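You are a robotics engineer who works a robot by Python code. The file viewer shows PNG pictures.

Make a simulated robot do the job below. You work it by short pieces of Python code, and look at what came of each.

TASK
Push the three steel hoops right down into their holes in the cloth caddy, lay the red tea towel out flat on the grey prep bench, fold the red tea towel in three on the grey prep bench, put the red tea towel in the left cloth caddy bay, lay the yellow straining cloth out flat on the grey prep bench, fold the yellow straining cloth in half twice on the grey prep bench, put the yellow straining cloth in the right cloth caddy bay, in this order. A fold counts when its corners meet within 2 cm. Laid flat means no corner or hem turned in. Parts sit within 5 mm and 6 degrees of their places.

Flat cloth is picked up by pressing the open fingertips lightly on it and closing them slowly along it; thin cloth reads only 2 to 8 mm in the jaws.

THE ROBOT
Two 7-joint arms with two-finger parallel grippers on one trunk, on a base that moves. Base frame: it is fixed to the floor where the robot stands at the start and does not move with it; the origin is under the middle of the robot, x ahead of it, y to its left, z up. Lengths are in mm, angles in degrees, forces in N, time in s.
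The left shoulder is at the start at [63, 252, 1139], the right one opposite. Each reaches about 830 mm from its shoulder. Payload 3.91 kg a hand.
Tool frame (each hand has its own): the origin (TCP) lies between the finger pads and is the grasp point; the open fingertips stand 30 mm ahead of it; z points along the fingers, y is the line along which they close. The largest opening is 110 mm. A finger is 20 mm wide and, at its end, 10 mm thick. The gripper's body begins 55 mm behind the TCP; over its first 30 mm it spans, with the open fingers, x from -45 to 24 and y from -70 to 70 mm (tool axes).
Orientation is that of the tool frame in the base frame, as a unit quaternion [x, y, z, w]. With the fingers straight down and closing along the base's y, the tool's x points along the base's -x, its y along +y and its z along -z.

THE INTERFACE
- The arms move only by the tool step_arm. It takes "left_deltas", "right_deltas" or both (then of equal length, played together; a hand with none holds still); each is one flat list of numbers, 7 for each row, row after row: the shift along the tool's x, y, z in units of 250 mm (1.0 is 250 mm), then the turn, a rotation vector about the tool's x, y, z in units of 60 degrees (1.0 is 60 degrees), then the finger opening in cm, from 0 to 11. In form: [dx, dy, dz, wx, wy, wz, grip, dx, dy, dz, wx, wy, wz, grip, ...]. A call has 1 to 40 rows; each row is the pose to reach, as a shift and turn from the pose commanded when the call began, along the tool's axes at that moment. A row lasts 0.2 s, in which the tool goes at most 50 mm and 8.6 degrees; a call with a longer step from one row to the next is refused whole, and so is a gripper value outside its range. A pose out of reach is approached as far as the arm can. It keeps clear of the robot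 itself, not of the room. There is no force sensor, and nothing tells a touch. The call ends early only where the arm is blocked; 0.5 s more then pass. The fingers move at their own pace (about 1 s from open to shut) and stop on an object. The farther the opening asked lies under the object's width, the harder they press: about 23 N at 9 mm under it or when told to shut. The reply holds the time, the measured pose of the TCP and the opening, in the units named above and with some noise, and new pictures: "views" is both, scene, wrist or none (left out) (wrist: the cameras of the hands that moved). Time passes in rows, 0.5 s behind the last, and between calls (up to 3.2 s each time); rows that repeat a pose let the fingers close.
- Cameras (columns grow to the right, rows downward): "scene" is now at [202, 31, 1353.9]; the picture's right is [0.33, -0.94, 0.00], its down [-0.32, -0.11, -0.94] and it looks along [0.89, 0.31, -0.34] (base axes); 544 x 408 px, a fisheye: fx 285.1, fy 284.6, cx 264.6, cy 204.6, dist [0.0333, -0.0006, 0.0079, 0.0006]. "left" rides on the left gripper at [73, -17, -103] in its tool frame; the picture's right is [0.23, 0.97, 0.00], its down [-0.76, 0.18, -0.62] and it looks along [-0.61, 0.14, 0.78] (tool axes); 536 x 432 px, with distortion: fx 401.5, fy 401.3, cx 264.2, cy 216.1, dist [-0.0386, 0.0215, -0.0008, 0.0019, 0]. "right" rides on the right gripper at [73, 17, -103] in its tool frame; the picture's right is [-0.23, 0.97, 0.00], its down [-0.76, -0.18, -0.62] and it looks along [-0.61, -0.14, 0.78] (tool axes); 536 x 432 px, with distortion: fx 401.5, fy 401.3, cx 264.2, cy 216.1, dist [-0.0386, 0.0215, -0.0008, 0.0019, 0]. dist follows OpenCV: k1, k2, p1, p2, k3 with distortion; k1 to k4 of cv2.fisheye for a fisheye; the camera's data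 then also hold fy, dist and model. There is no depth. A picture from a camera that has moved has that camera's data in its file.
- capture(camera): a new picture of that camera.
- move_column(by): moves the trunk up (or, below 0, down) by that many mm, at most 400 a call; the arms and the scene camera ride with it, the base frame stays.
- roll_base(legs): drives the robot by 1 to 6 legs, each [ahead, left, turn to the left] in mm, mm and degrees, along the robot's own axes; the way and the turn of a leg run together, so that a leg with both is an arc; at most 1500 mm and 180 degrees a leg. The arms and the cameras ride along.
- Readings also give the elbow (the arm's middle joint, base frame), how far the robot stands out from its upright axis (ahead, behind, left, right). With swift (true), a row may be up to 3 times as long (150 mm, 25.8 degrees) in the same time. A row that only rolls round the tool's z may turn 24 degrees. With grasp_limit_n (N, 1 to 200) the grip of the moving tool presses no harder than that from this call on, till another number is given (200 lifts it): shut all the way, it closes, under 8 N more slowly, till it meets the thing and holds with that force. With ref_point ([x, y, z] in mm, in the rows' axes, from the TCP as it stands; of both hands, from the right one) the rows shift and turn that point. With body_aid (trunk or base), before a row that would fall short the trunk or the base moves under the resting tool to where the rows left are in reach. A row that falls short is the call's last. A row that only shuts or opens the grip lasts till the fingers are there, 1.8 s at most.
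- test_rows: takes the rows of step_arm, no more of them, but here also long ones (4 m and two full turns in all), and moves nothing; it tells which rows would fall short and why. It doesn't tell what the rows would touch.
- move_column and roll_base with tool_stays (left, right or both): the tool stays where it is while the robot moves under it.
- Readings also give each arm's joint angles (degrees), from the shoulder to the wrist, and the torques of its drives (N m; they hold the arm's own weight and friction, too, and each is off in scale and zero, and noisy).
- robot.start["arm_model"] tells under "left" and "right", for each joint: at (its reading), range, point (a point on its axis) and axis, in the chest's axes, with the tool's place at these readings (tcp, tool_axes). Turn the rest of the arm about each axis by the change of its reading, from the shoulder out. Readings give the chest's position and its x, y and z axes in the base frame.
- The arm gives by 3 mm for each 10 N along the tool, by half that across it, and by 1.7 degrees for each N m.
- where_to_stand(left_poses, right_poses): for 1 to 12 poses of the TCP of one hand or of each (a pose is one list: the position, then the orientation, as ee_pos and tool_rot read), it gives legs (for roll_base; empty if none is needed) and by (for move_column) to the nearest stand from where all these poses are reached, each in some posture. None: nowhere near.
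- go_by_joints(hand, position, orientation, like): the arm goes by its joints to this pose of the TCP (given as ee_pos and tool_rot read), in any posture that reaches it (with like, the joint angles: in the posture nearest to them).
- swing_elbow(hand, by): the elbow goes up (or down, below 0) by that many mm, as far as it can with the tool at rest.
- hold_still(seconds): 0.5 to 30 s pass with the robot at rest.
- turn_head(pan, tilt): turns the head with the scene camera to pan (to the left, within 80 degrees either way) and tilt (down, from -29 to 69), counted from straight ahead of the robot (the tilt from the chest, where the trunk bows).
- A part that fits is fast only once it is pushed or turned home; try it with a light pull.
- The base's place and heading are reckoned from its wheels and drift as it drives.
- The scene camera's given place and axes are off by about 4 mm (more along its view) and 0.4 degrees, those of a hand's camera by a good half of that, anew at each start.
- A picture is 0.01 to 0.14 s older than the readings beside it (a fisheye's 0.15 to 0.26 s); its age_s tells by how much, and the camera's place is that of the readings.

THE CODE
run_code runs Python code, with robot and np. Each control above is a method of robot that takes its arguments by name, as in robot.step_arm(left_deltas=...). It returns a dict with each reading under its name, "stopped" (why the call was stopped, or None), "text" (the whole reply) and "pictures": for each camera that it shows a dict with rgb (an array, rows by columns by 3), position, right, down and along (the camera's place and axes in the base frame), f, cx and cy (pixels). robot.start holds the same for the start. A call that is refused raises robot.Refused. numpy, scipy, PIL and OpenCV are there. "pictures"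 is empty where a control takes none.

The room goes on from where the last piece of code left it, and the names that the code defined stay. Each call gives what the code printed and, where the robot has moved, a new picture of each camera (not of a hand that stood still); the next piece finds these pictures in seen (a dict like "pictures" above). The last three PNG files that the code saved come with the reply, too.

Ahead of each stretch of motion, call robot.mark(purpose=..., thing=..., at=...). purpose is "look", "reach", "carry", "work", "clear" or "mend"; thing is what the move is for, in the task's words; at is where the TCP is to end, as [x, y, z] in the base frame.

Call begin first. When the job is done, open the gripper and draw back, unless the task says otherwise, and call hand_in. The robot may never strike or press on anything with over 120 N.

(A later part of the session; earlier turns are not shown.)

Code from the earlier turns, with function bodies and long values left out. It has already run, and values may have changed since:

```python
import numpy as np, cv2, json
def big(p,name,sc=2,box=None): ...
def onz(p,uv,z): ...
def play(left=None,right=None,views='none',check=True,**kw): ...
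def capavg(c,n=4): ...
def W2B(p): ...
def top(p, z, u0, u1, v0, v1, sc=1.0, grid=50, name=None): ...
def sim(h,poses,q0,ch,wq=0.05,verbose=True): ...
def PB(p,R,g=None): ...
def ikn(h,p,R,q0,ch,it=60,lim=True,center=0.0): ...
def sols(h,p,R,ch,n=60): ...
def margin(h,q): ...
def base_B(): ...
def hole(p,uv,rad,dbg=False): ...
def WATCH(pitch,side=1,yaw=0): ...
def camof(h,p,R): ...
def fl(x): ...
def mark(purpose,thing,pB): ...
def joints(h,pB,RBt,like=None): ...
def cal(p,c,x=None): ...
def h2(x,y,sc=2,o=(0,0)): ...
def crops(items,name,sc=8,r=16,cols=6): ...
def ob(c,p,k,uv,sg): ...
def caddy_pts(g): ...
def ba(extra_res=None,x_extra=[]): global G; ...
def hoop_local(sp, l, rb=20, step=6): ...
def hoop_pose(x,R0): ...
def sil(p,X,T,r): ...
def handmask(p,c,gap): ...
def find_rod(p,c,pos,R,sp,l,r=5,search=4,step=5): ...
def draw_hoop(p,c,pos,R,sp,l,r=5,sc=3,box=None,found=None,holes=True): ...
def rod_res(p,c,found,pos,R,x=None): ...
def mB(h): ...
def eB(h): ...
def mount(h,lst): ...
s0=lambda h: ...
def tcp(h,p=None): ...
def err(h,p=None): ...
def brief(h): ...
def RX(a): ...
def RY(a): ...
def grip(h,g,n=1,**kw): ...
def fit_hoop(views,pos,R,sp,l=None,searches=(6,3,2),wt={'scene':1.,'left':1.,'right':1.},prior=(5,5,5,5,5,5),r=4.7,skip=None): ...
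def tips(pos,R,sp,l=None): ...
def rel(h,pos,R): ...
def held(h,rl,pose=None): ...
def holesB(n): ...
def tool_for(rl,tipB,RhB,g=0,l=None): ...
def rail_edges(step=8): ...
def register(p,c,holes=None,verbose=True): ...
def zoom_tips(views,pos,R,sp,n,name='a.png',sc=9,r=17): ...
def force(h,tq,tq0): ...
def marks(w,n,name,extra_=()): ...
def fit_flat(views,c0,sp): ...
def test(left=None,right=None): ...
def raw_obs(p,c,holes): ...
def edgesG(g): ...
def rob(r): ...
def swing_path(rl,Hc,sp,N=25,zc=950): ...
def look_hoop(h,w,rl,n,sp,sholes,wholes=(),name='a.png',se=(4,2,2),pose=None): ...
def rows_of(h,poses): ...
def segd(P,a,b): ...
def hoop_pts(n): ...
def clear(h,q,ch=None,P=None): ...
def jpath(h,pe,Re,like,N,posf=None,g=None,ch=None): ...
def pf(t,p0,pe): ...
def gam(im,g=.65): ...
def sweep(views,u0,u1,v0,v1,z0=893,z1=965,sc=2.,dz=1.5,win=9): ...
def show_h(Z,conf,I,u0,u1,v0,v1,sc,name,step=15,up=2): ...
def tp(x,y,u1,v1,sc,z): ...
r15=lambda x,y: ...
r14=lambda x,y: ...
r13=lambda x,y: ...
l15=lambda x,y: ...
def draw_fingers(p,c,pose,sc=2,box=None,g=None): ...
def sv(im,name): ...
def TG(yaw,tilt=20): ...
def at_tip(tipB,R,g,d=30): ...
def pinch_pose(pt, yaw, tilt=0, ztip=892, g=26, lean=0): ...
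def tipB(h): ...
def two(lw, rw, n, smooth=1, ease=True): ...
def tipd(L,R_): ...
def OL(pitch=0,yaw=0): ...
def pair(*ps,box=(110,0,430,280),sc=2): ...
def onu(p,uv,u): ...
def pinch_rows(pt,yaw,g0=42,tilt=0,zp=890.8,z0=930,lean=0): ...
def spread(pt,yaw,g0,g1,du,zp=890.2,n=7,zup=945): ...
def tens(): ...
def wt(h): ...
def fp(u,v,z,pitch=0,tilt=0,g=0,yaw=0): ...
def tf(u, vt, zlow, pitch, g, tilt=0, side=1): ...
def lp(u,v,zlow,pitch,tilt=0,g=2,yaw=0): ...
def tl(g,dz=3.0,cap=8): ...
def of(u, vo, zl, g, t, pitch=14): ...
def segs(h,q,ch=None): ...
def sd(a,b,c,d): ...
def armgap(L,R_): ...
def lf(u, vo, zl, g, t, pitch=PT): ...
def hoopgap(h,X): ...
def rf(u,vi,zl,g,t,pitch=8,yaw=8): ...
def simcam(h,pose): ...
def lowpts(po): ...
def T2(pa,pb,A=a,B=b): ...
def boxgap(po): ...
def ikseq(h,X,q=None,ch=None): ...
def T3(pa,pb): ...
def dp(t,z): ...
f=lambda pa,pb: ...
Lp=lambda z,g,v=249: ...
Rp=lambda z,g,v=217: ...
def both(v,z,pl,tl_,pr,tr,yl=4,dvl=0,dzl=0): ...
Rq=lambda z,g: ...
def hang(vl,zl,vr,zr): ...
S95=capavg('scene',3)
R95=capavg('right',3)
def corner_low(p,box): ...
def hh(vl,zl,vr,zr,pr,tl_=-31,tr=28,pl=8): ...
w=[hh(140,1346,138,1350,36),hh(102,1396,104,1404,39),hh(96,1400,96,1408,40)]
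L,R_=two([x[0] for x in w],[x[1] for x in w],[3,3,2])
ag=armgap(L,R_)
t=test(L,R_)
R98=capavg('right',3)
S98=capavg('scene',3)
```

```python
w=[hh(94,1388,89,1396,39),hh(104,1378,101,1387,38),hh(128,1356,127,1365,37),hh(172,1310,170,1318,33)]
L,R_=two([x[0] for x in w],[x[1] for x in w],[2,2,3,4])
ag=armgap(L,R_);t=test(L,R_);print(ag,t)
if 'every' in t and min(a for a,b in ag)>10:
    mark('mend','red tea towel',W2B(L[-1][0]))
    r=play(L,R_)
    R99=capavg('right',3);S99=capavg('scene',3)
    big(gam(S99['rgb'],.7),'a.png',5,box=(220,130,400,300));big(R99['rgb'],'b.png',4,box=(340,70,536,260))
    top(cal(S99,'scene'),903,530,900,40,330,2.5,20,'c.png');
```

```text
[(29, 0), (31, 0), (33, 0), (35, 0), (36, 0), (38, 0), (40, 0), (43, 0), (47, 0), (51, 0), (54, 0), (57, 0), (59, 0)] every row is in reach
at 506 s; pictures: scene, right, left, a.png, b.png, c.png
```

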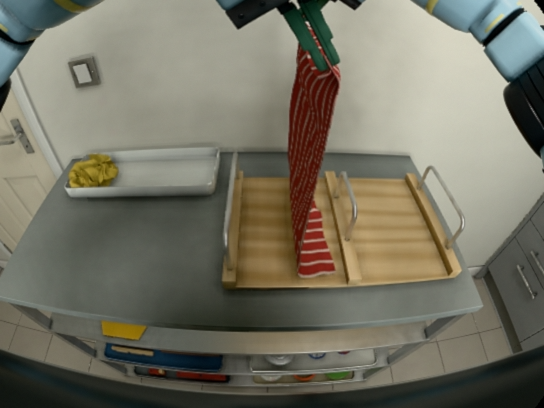

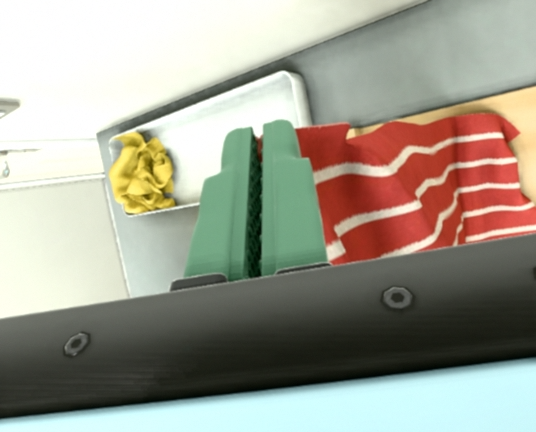

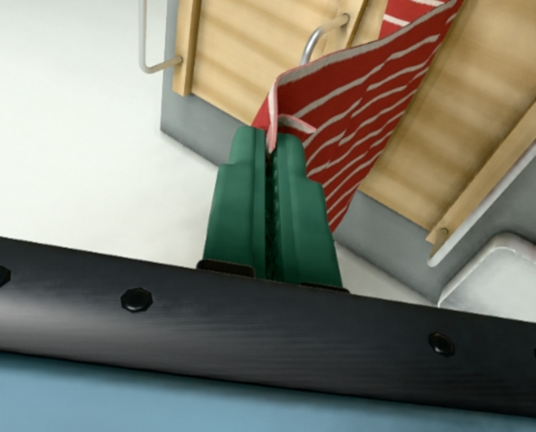

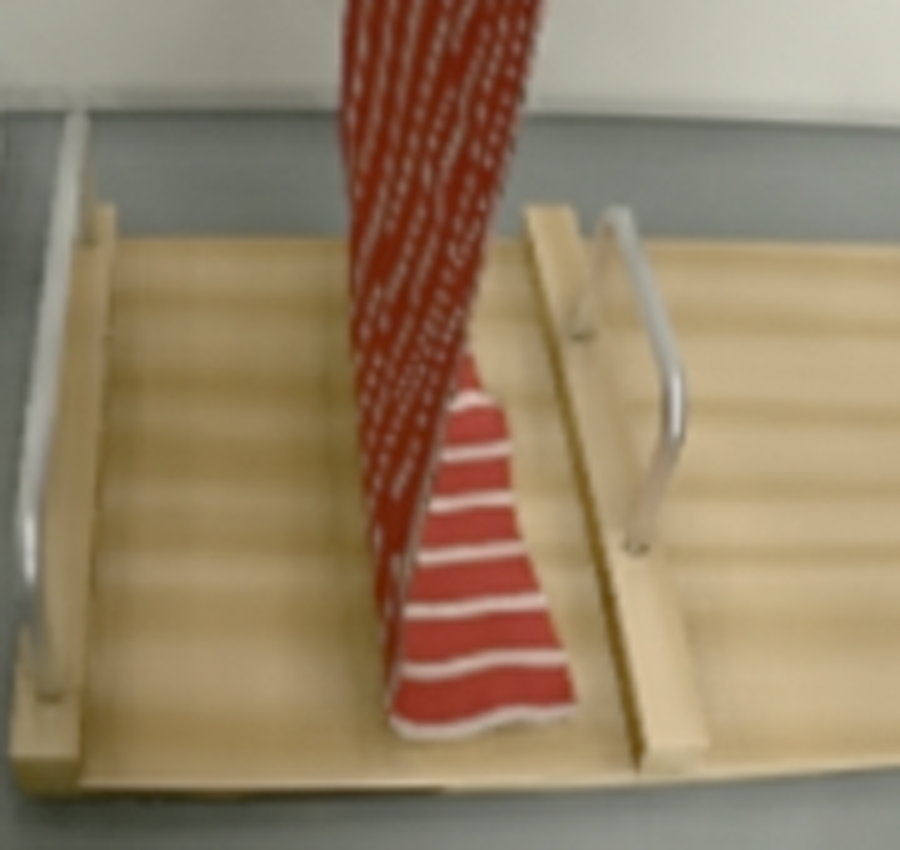

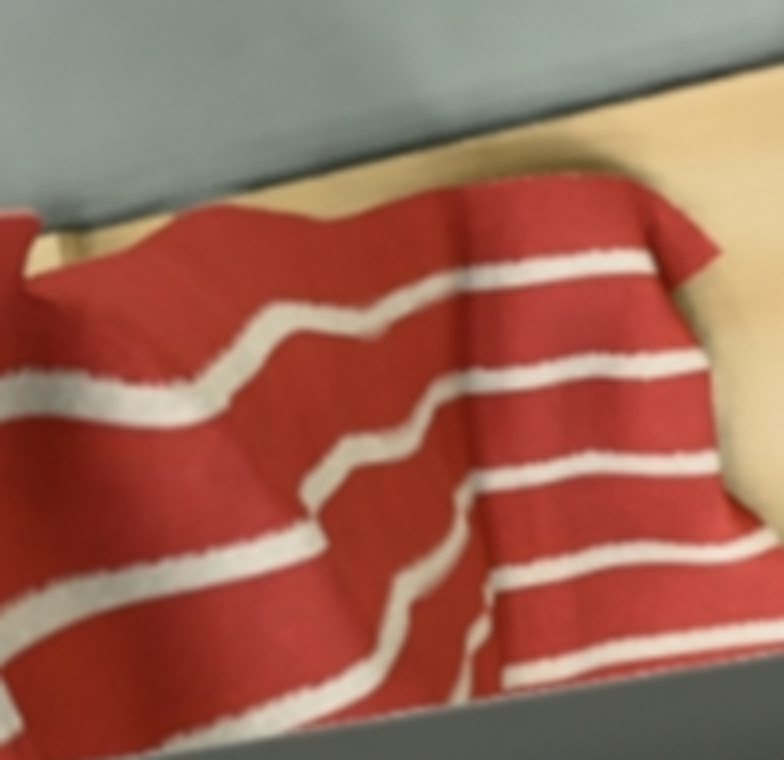

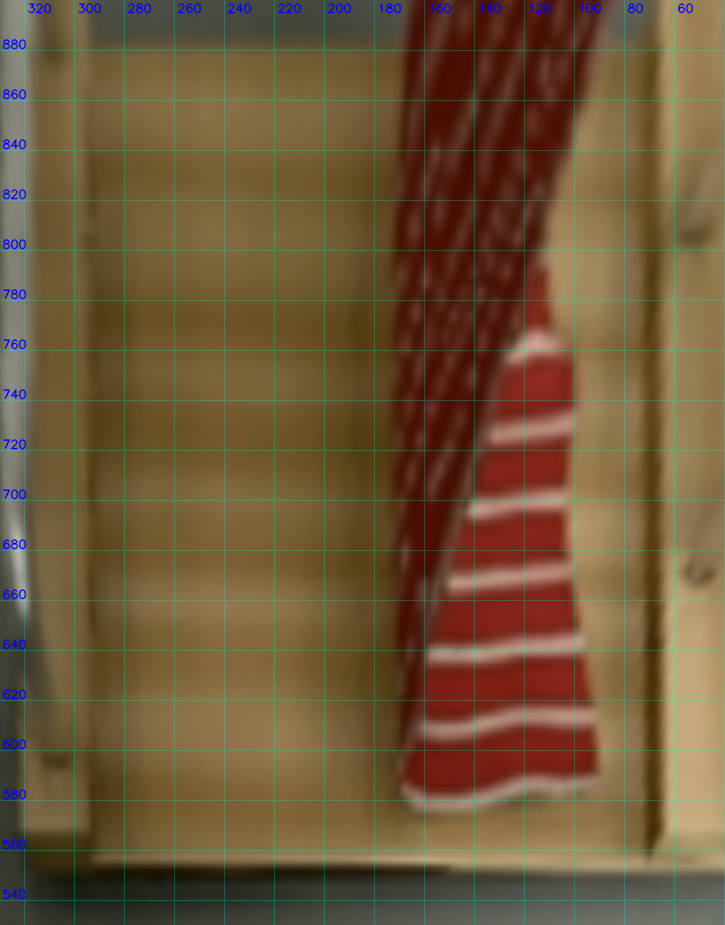

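```python
rr=cal(R99,'right')
for z in(903,910,918): print(z,[W2B(onz(rr,np.array(p)/4+[340,70],z)).round().tolist() for p in((720,252),(640,180),(655,262),(708,360),(720,462),(778,540),(468,190))])
top(rr,905,720,900,80,240,5,10,'a.png');print(W2B(rr['position']).round())
```

```text
903 [[840.0, 109.0, 903.0], [864.0, 126.0, 903.0], [840.0, 125.0, 903.0], [810.0, 115.0, 903.0], [780.0, 116.0, 903.0], [756.0, 104.0, 903.0], [872.0, 171.0, 903.0]]
910 [[840.0, 109.0, 910.0], [864.0, 125.0, 910.0], [840.0, 124.0, 910.0], [810.0, 115.0, 910.0], [781.0, 115.0, 910.0], [757.0, 104.0, 910.0], [872.0, 170.0, 910.0]]
918 [[840.0, 108.0, 918.0], [864.0, 125.0, 918.0], [840.0, 124.0, 918.0], [811.0, 114.0, 918.0], [782.0, 115.0, 918.0], [758.0, 104.0, 918.0], [872.0, 169.0, 918.0]]
[ 840.   86. 1447.]
at 506 s; pictures: a.png
```

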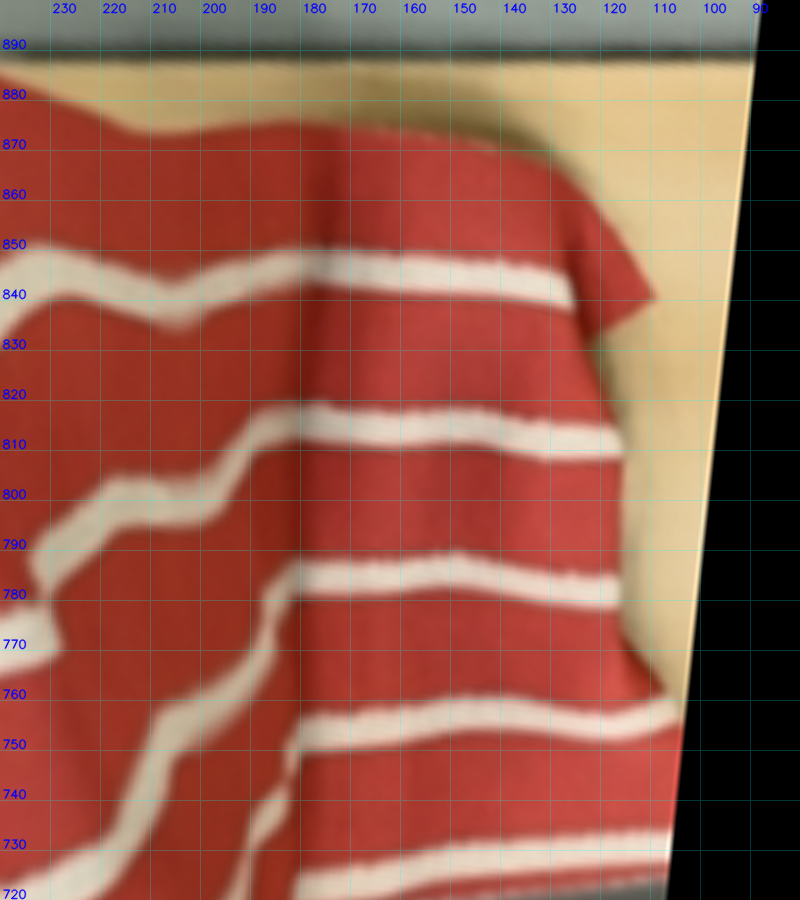

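```python
w=[hh(134,1350,134,1358,36),hh(96,1394,98,1406,40),hh(90,1396,92,1410,40),hh(90,1394,92,1410,40),
   hh(97,1378,98,1409,40),hh(122,1354,112,1403,40),hh(140,1337,122,1386,38),hh(156,1321,144,1361,36),hh(176,1301,182,1318,33)]
L,R_=two([x[0] for x in w],[x[1] for x in w],[3,3,2,3,2,3,3,3,3])
ag=armgap(L,R_);t=test(L,R_);print(tipd(L,R_),min(a for a,b in ag),t)
if 'every' in t and min(a for a,b in ag)>10:
    mark('mend','red tea towel',W2B(L[-1][0]))
    r=play(L,R_)
    R100=capavg('right',3);S100=capavg('scene',3)
    big(gam(S100['rgb'],.7),'a.png',5,box=(220,130,400,300));top(cal(R100,'right'),905,720,900,70,240,5,10,'b.png')
    top(cal(S100,'scene'),903,530,900,40,330,2.5,20,'c.png');
```

```text
[263. 263. 263. 263. 263. 263. 263. 263. 263. 263. 263. 264. 264. 265. 266. 267. 268. 268. 268. 268. 267. 267. 266. 265. 264. 264. 264.] 24 every row is in reach
at 513 s; pictures: scene, right, left, a.png, b.png, c.png
```

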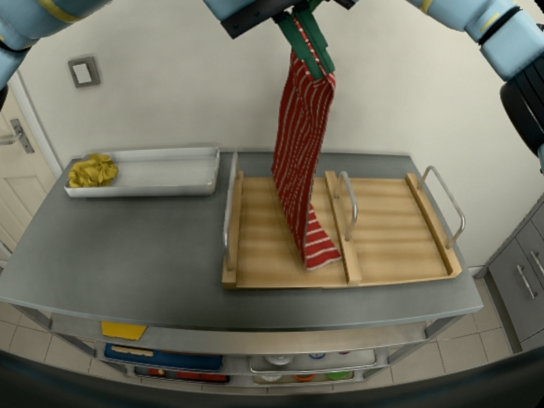

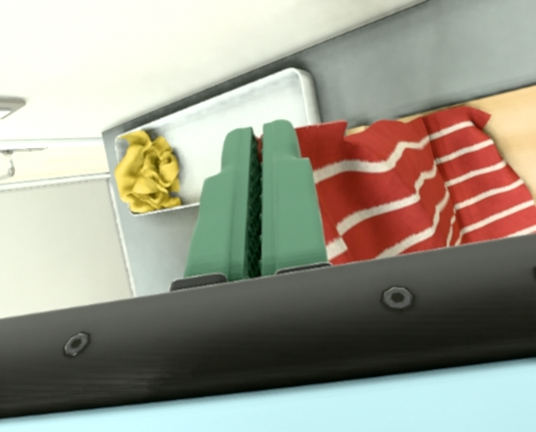

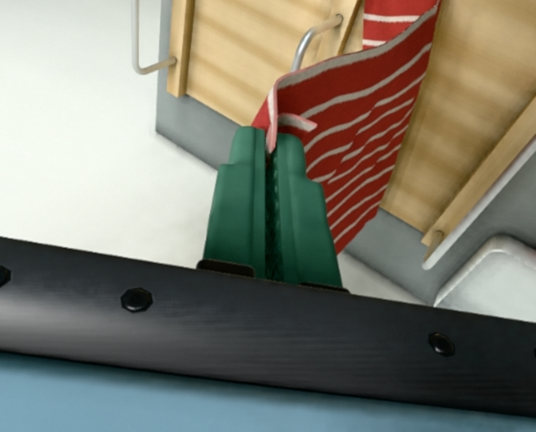

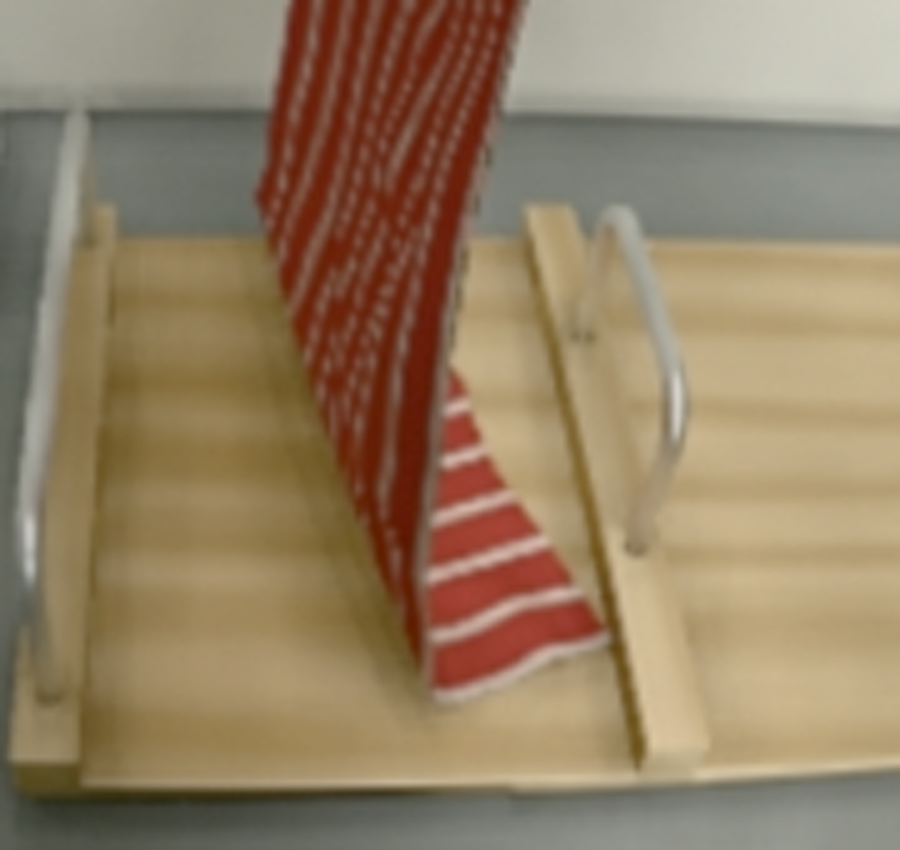

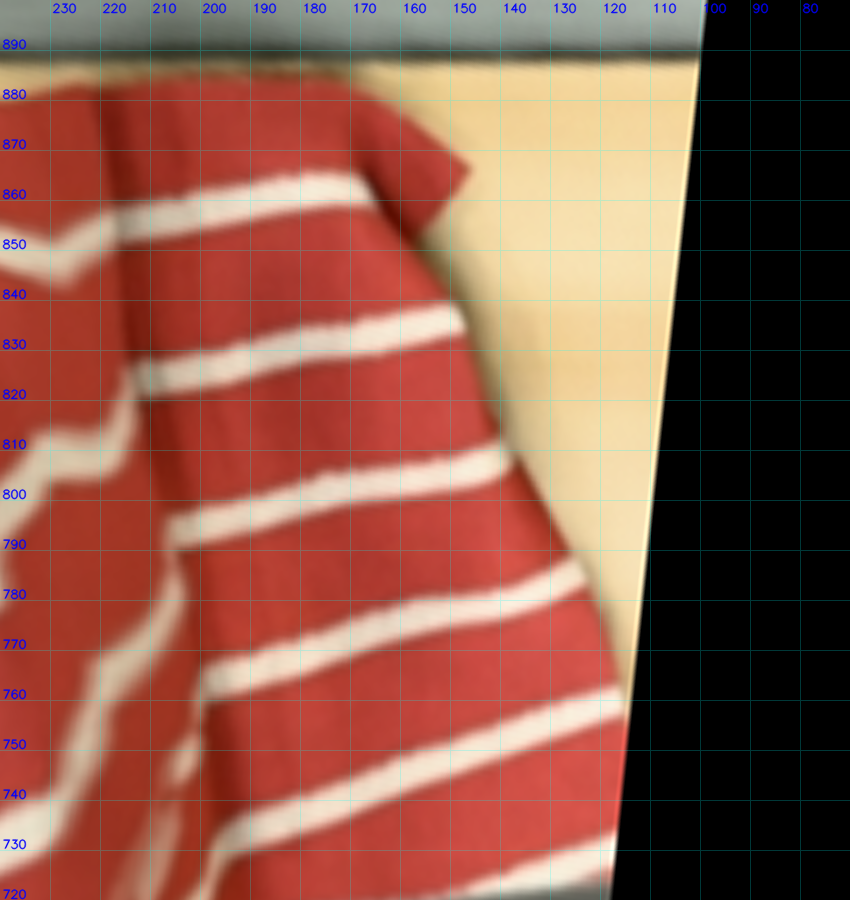

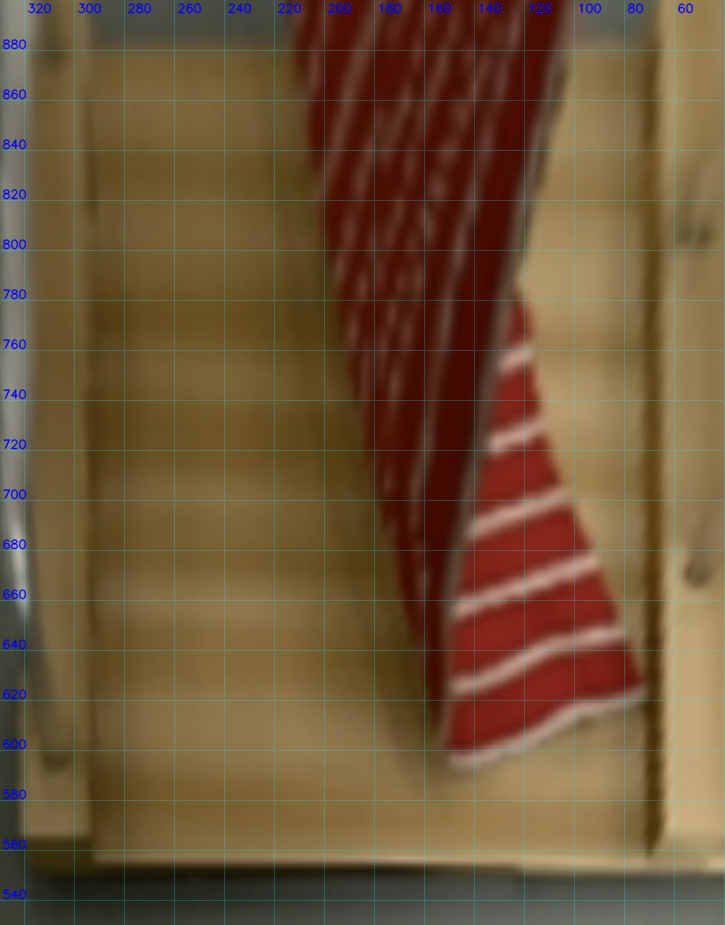

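```python
w=[hh(146,1336,148,1346,35),hh(116,1362,112,1369,37),hh(112,1364,104,1371,37)]
L,R_=two([x[0] for x in w],[x[1] for x in w],[3,4,2])
ag=armgap(L,R_);t=test(L,R_);print(tipd(L,R_),min(a for a,b in ag),t)
if 'every' in t and min(a for a,b in ag)>10:
    mark('mend','red tea towel',W2B(L[-1][0]))
    r=play(L,R_)
    R101=capavg('right',3);S101=capavg('scene',3)
    big(gam(S101['rgb'],.7),'a.png',5,box=(220,130,400,300));top(cal(R101,'right'),905,720,900,60,240,5,10,'b.png')
```

```text
[264. 263. 263. 263. 263. 263. 263. 263. 263. 263. 263.] 43 every row is in reach
at 516 s; pictures: scene, right, left, a.png, b.png
```

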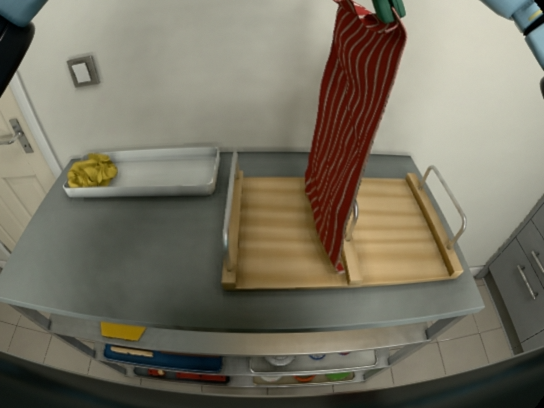

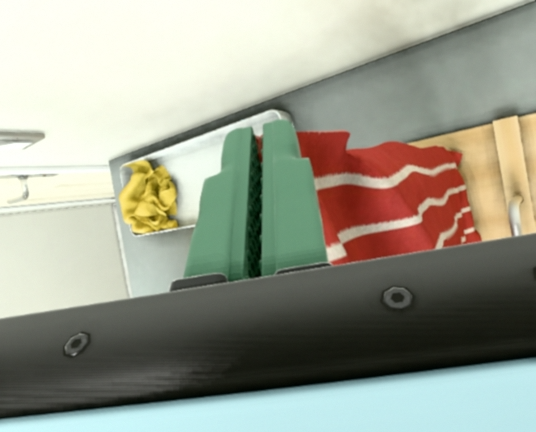

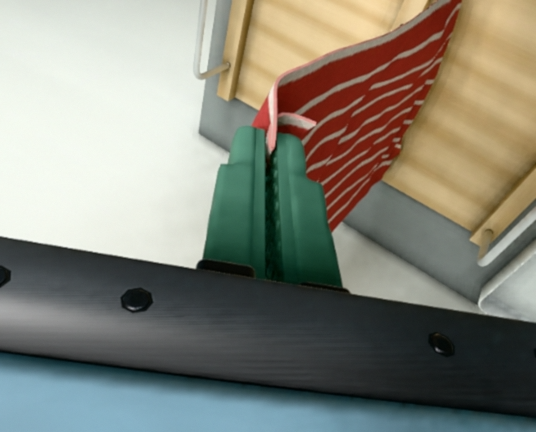

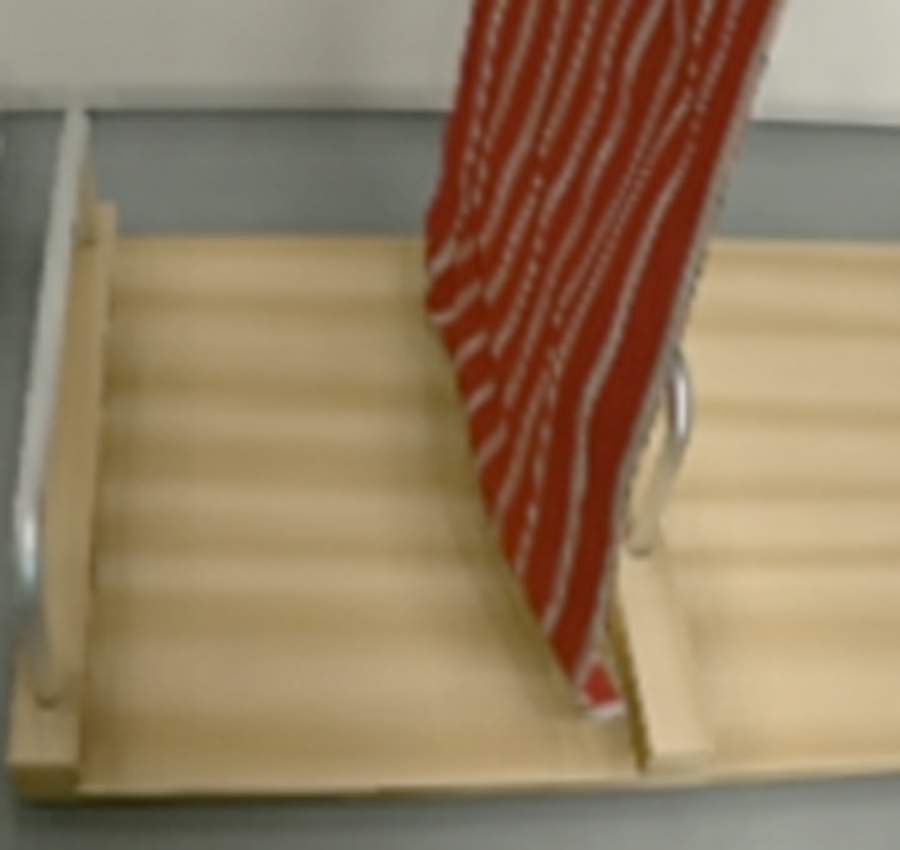

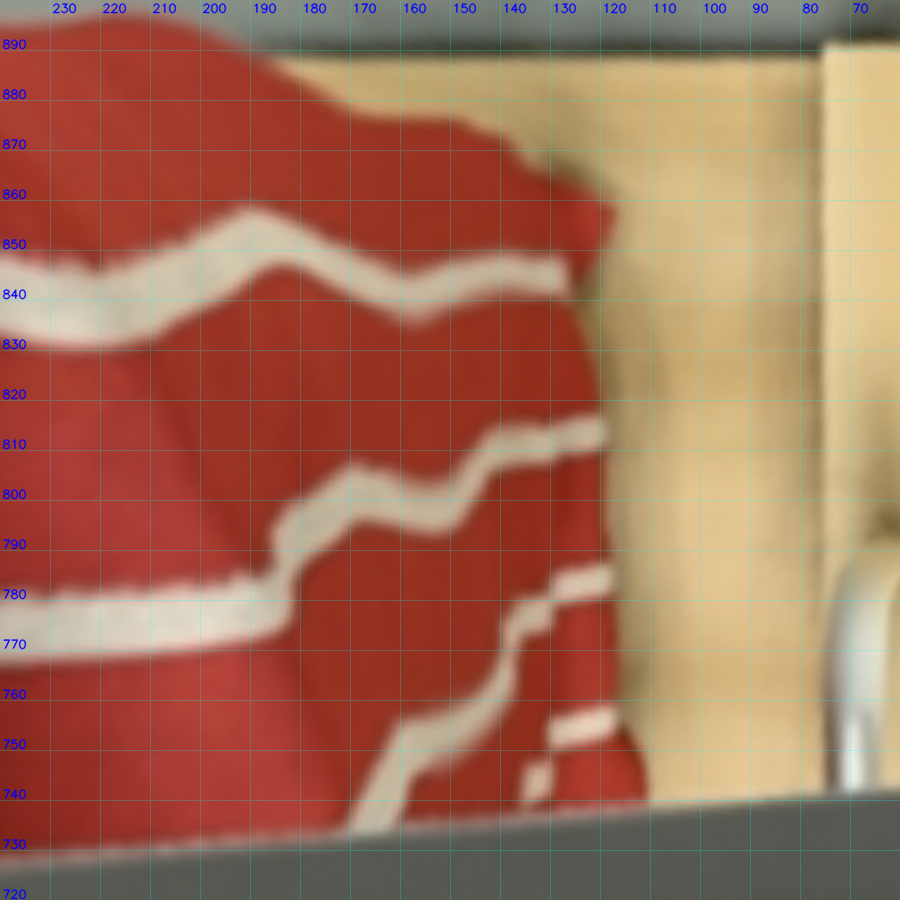

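```python
w=[hh(104,1386,96,1396,39),hh(98,1388,84,1397,39),hh(98,1386,84,1395,39),hh(106,1377,95,1385,38),hh(130,1355,120,1363,37),hh(178,1306,166,1316,33),hh(226,1256,216,1262,31)]
L,R_=two([x[0] for x in w],[x[1] for x in w],[2,2,2,2,3,3,3])
ag=armgap(L,R_);t=test(L,R_);print(tipd(L,R_),min(a for a,b in ag),t)
if 'every' in t and min(a for a,b in ag)>10:
    mark('mend','red tea towel',W2B(L[-1][0]))
    r=play(L,R_)
    R102=capavg('right',3);S102=capavg('scene',3)
    big(gam(S102['rgb'],.7),'a.png',5,box=(220,130,400,300));top(cal(R102,'right'),905,720,900,60,260,5,10,'b.png')
    top(cal(S102,'scene'),903,530,900,40,330,2.5,20,'c.png');
```

```text
[263. 263. 263. 263. 263. 264. 264. 263. 263. 263. 263. 263. 263. 263. 263. 263. 263. 263. 263.] 38 every row is in reach
at 521 s; pictures: scene, right, left, a.png, b.png, c.png
```

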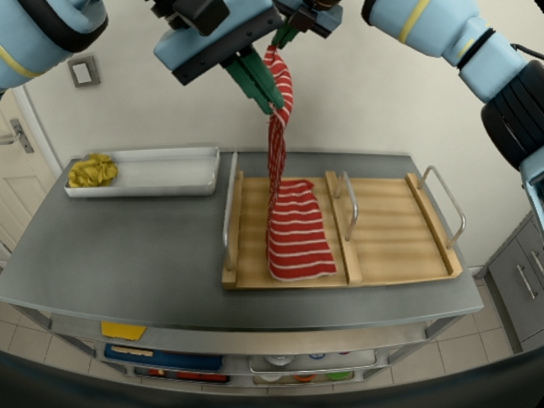

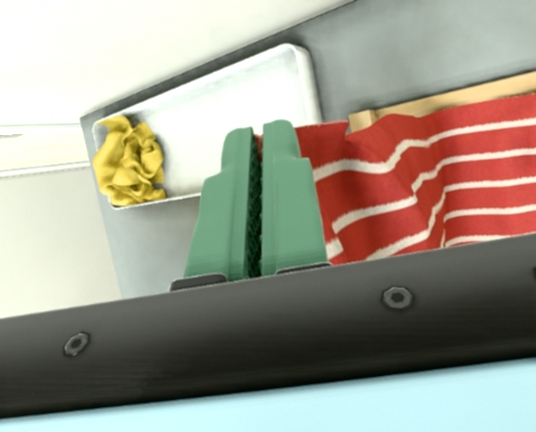

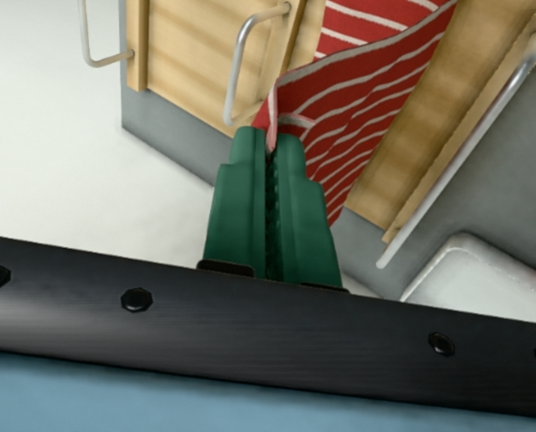

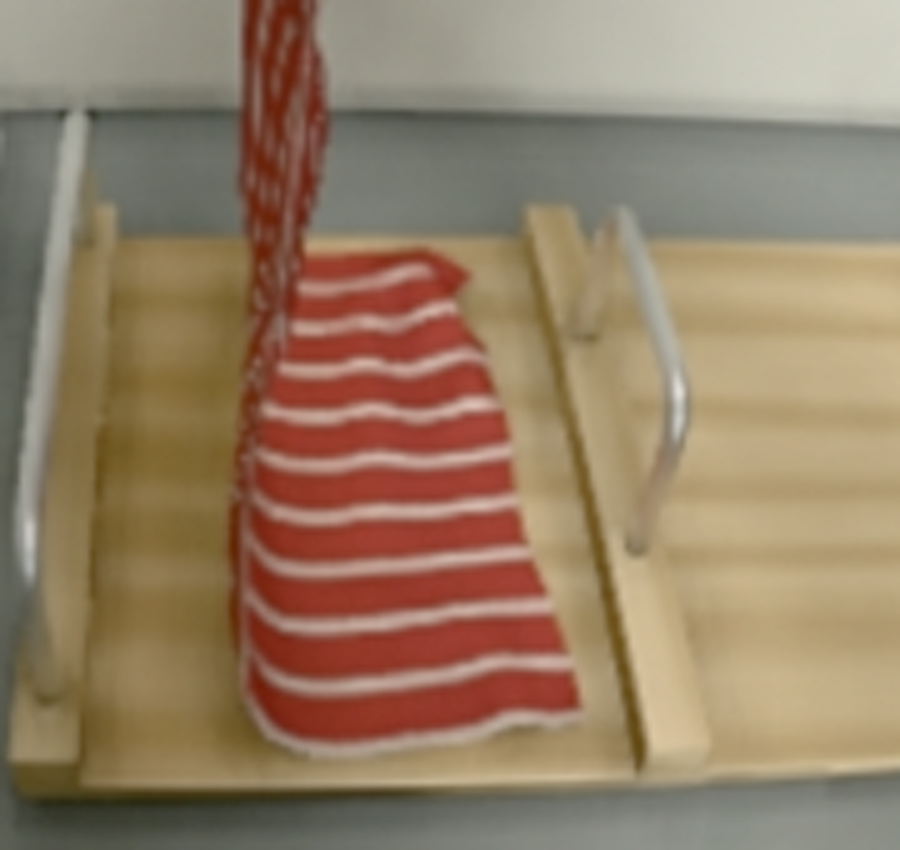

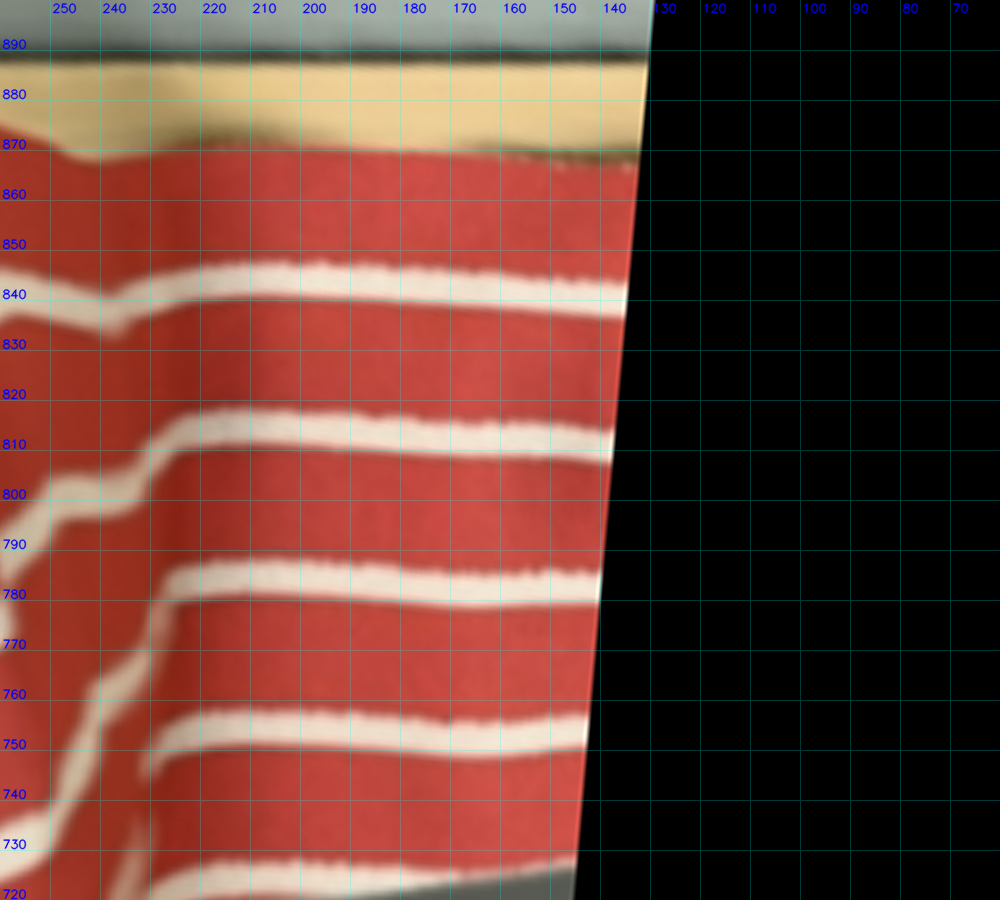

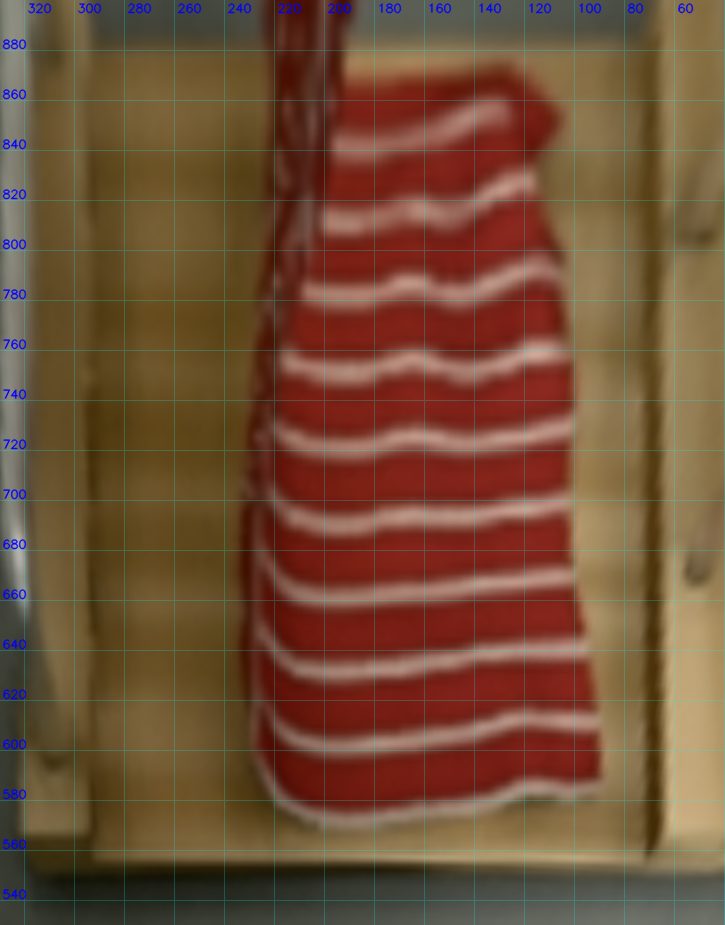

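```python
w=[hh(277,1203,279,1200,29),hh(274,1196,277,1193,28),hh(244,1194,251,1191,28),hh(195,1145,200,1140,24,-28,24,10),hh(145,1095,150,1090,20,-26,20,12)]
L,R_=two([x[0] for x in w],[x[1] for x in w],[4,1,2,4,4])
ag=armgap(L,R_);t=test(L,R_);print(tipd(L,R_),min(a for a,b in ag),t,min(boxgap(x) for x in L+R_))
if 'every' in t and min(a for a,b in ag)>10:
    mark('mend','red tea towel',W2B(L[-1][0]))
    r=play(L,R_)
    R103=capavg('right',3);S103=capavg('scene',3);L103=capavg('left',3)
    big(gam(S103['rgb'],.7),'a.png',5,box=(200,130,400,300));top(cal(R103,'right'),908,720,900,60,300,4,10,'b.png')
    top(cal(S103,'scene'),908,530,900,40,330,2.5,20,'c.png');
```

```text
[263. 263. 263. 263. 263. 263. 263. 263. 263. 263. 263. 263. 263. 263. 263. 263. 263.] 63 every row is in reach 112
at 525 s; pictures: scene, right, left, a.png, b.png, c.png
```

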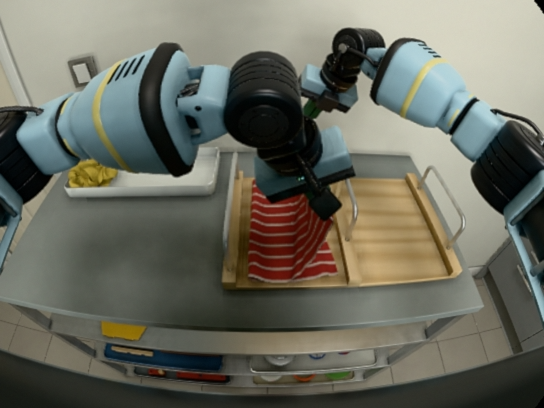

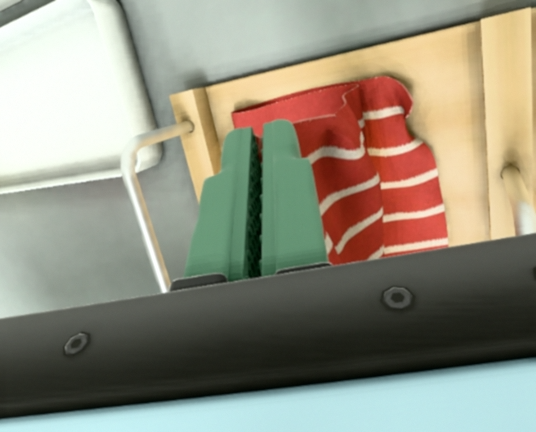

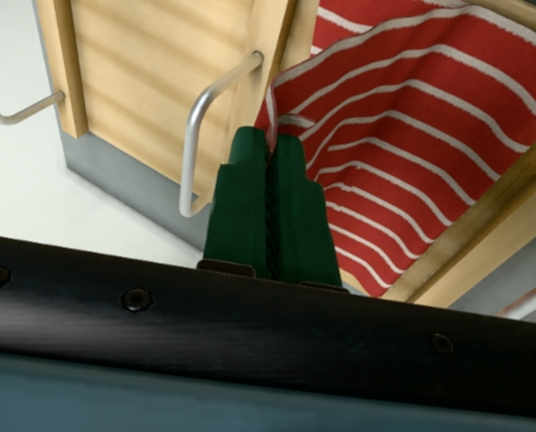

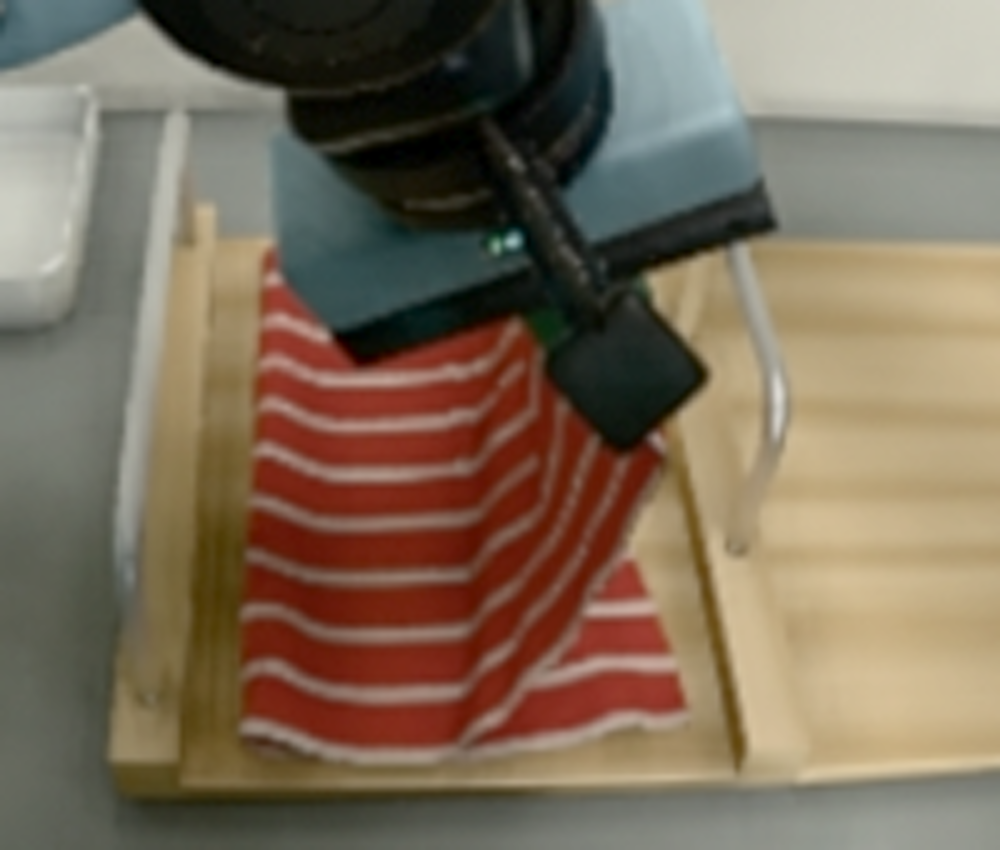

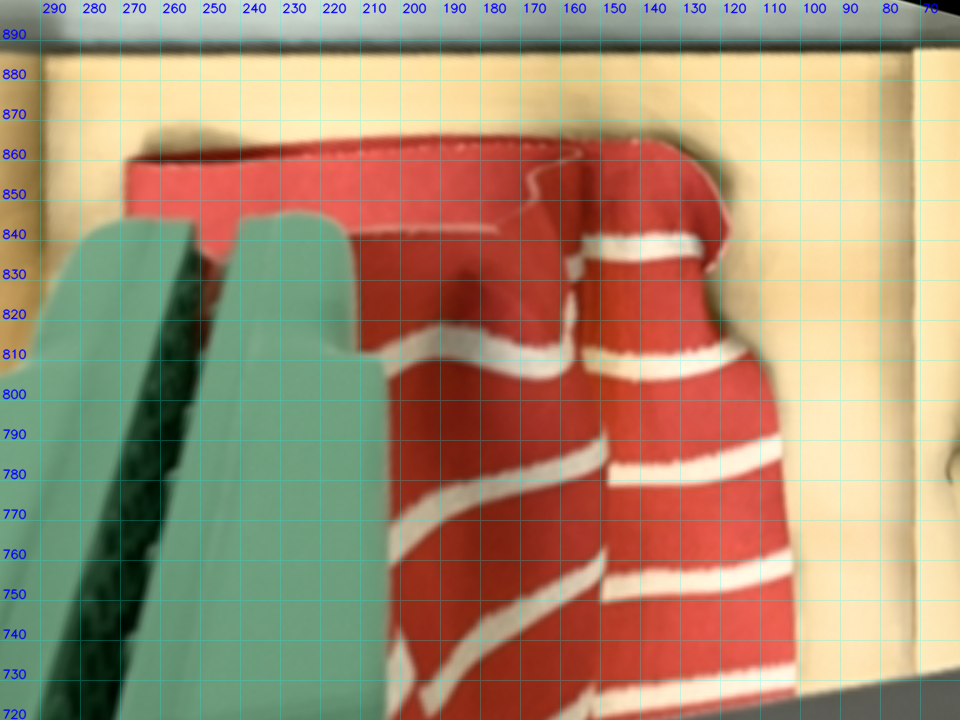

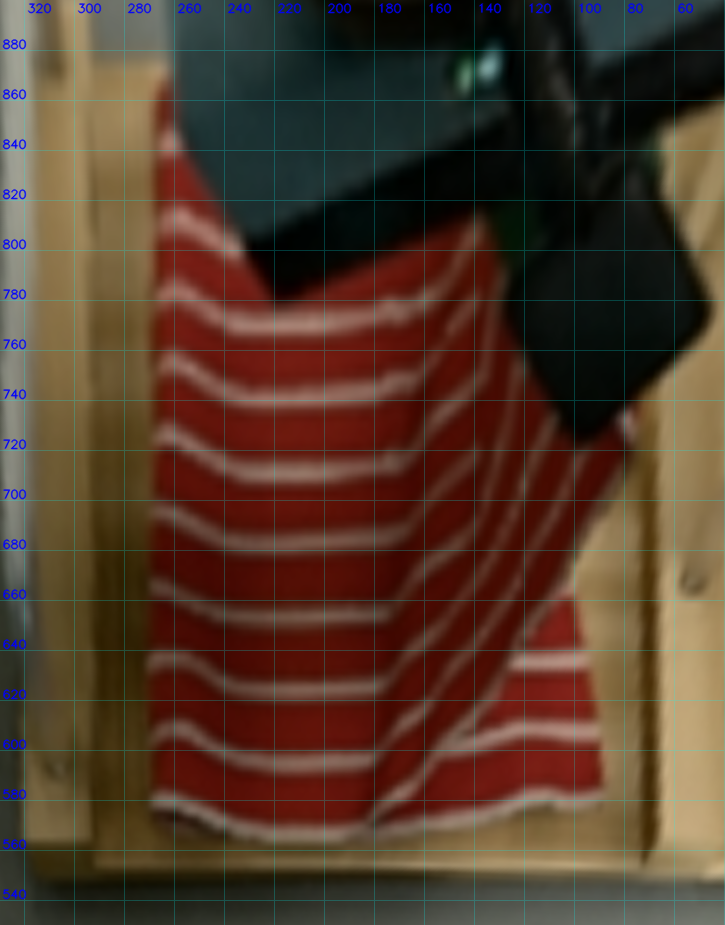

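```python
w=[hh(124,1094,142,1083,20,-26,20,12),hh(104,1076,128,1068,20,-26,20,12)]
L,R_=two([x[0] for x in w],[x[1] for x in w],[2,2])
ag=armgap(L,R_);t=test(L,R_);print(tipd(L,R_),min(a for a,b in ag),t,min(boxgap(x) for x in L+R_))
if 'every' in t and min(a for a,b in ag)>10:
    mark('mend','red tea towel',W2B(L[-1][0]))
    r=play(L,R_)
    R104=capavg('right',3);S104=capavg('scene',3);L104=capavg('left',3)
    big(gam(S104['rgb'],.7),'a.png',5,box=(200,130,400,300));top(cal(R104,'right'),908,720,900,60,300,4,10,'b.png')
    top(cal(S104,'scene'),908,530,900,40,330,2.5,20,'c.png');
```

```text
[263. 263. 264. 264. 264. 264.] 45 every row is in reach 86
at 527 s; pictures: scene, right, left, a.png, b.png, c.png
```

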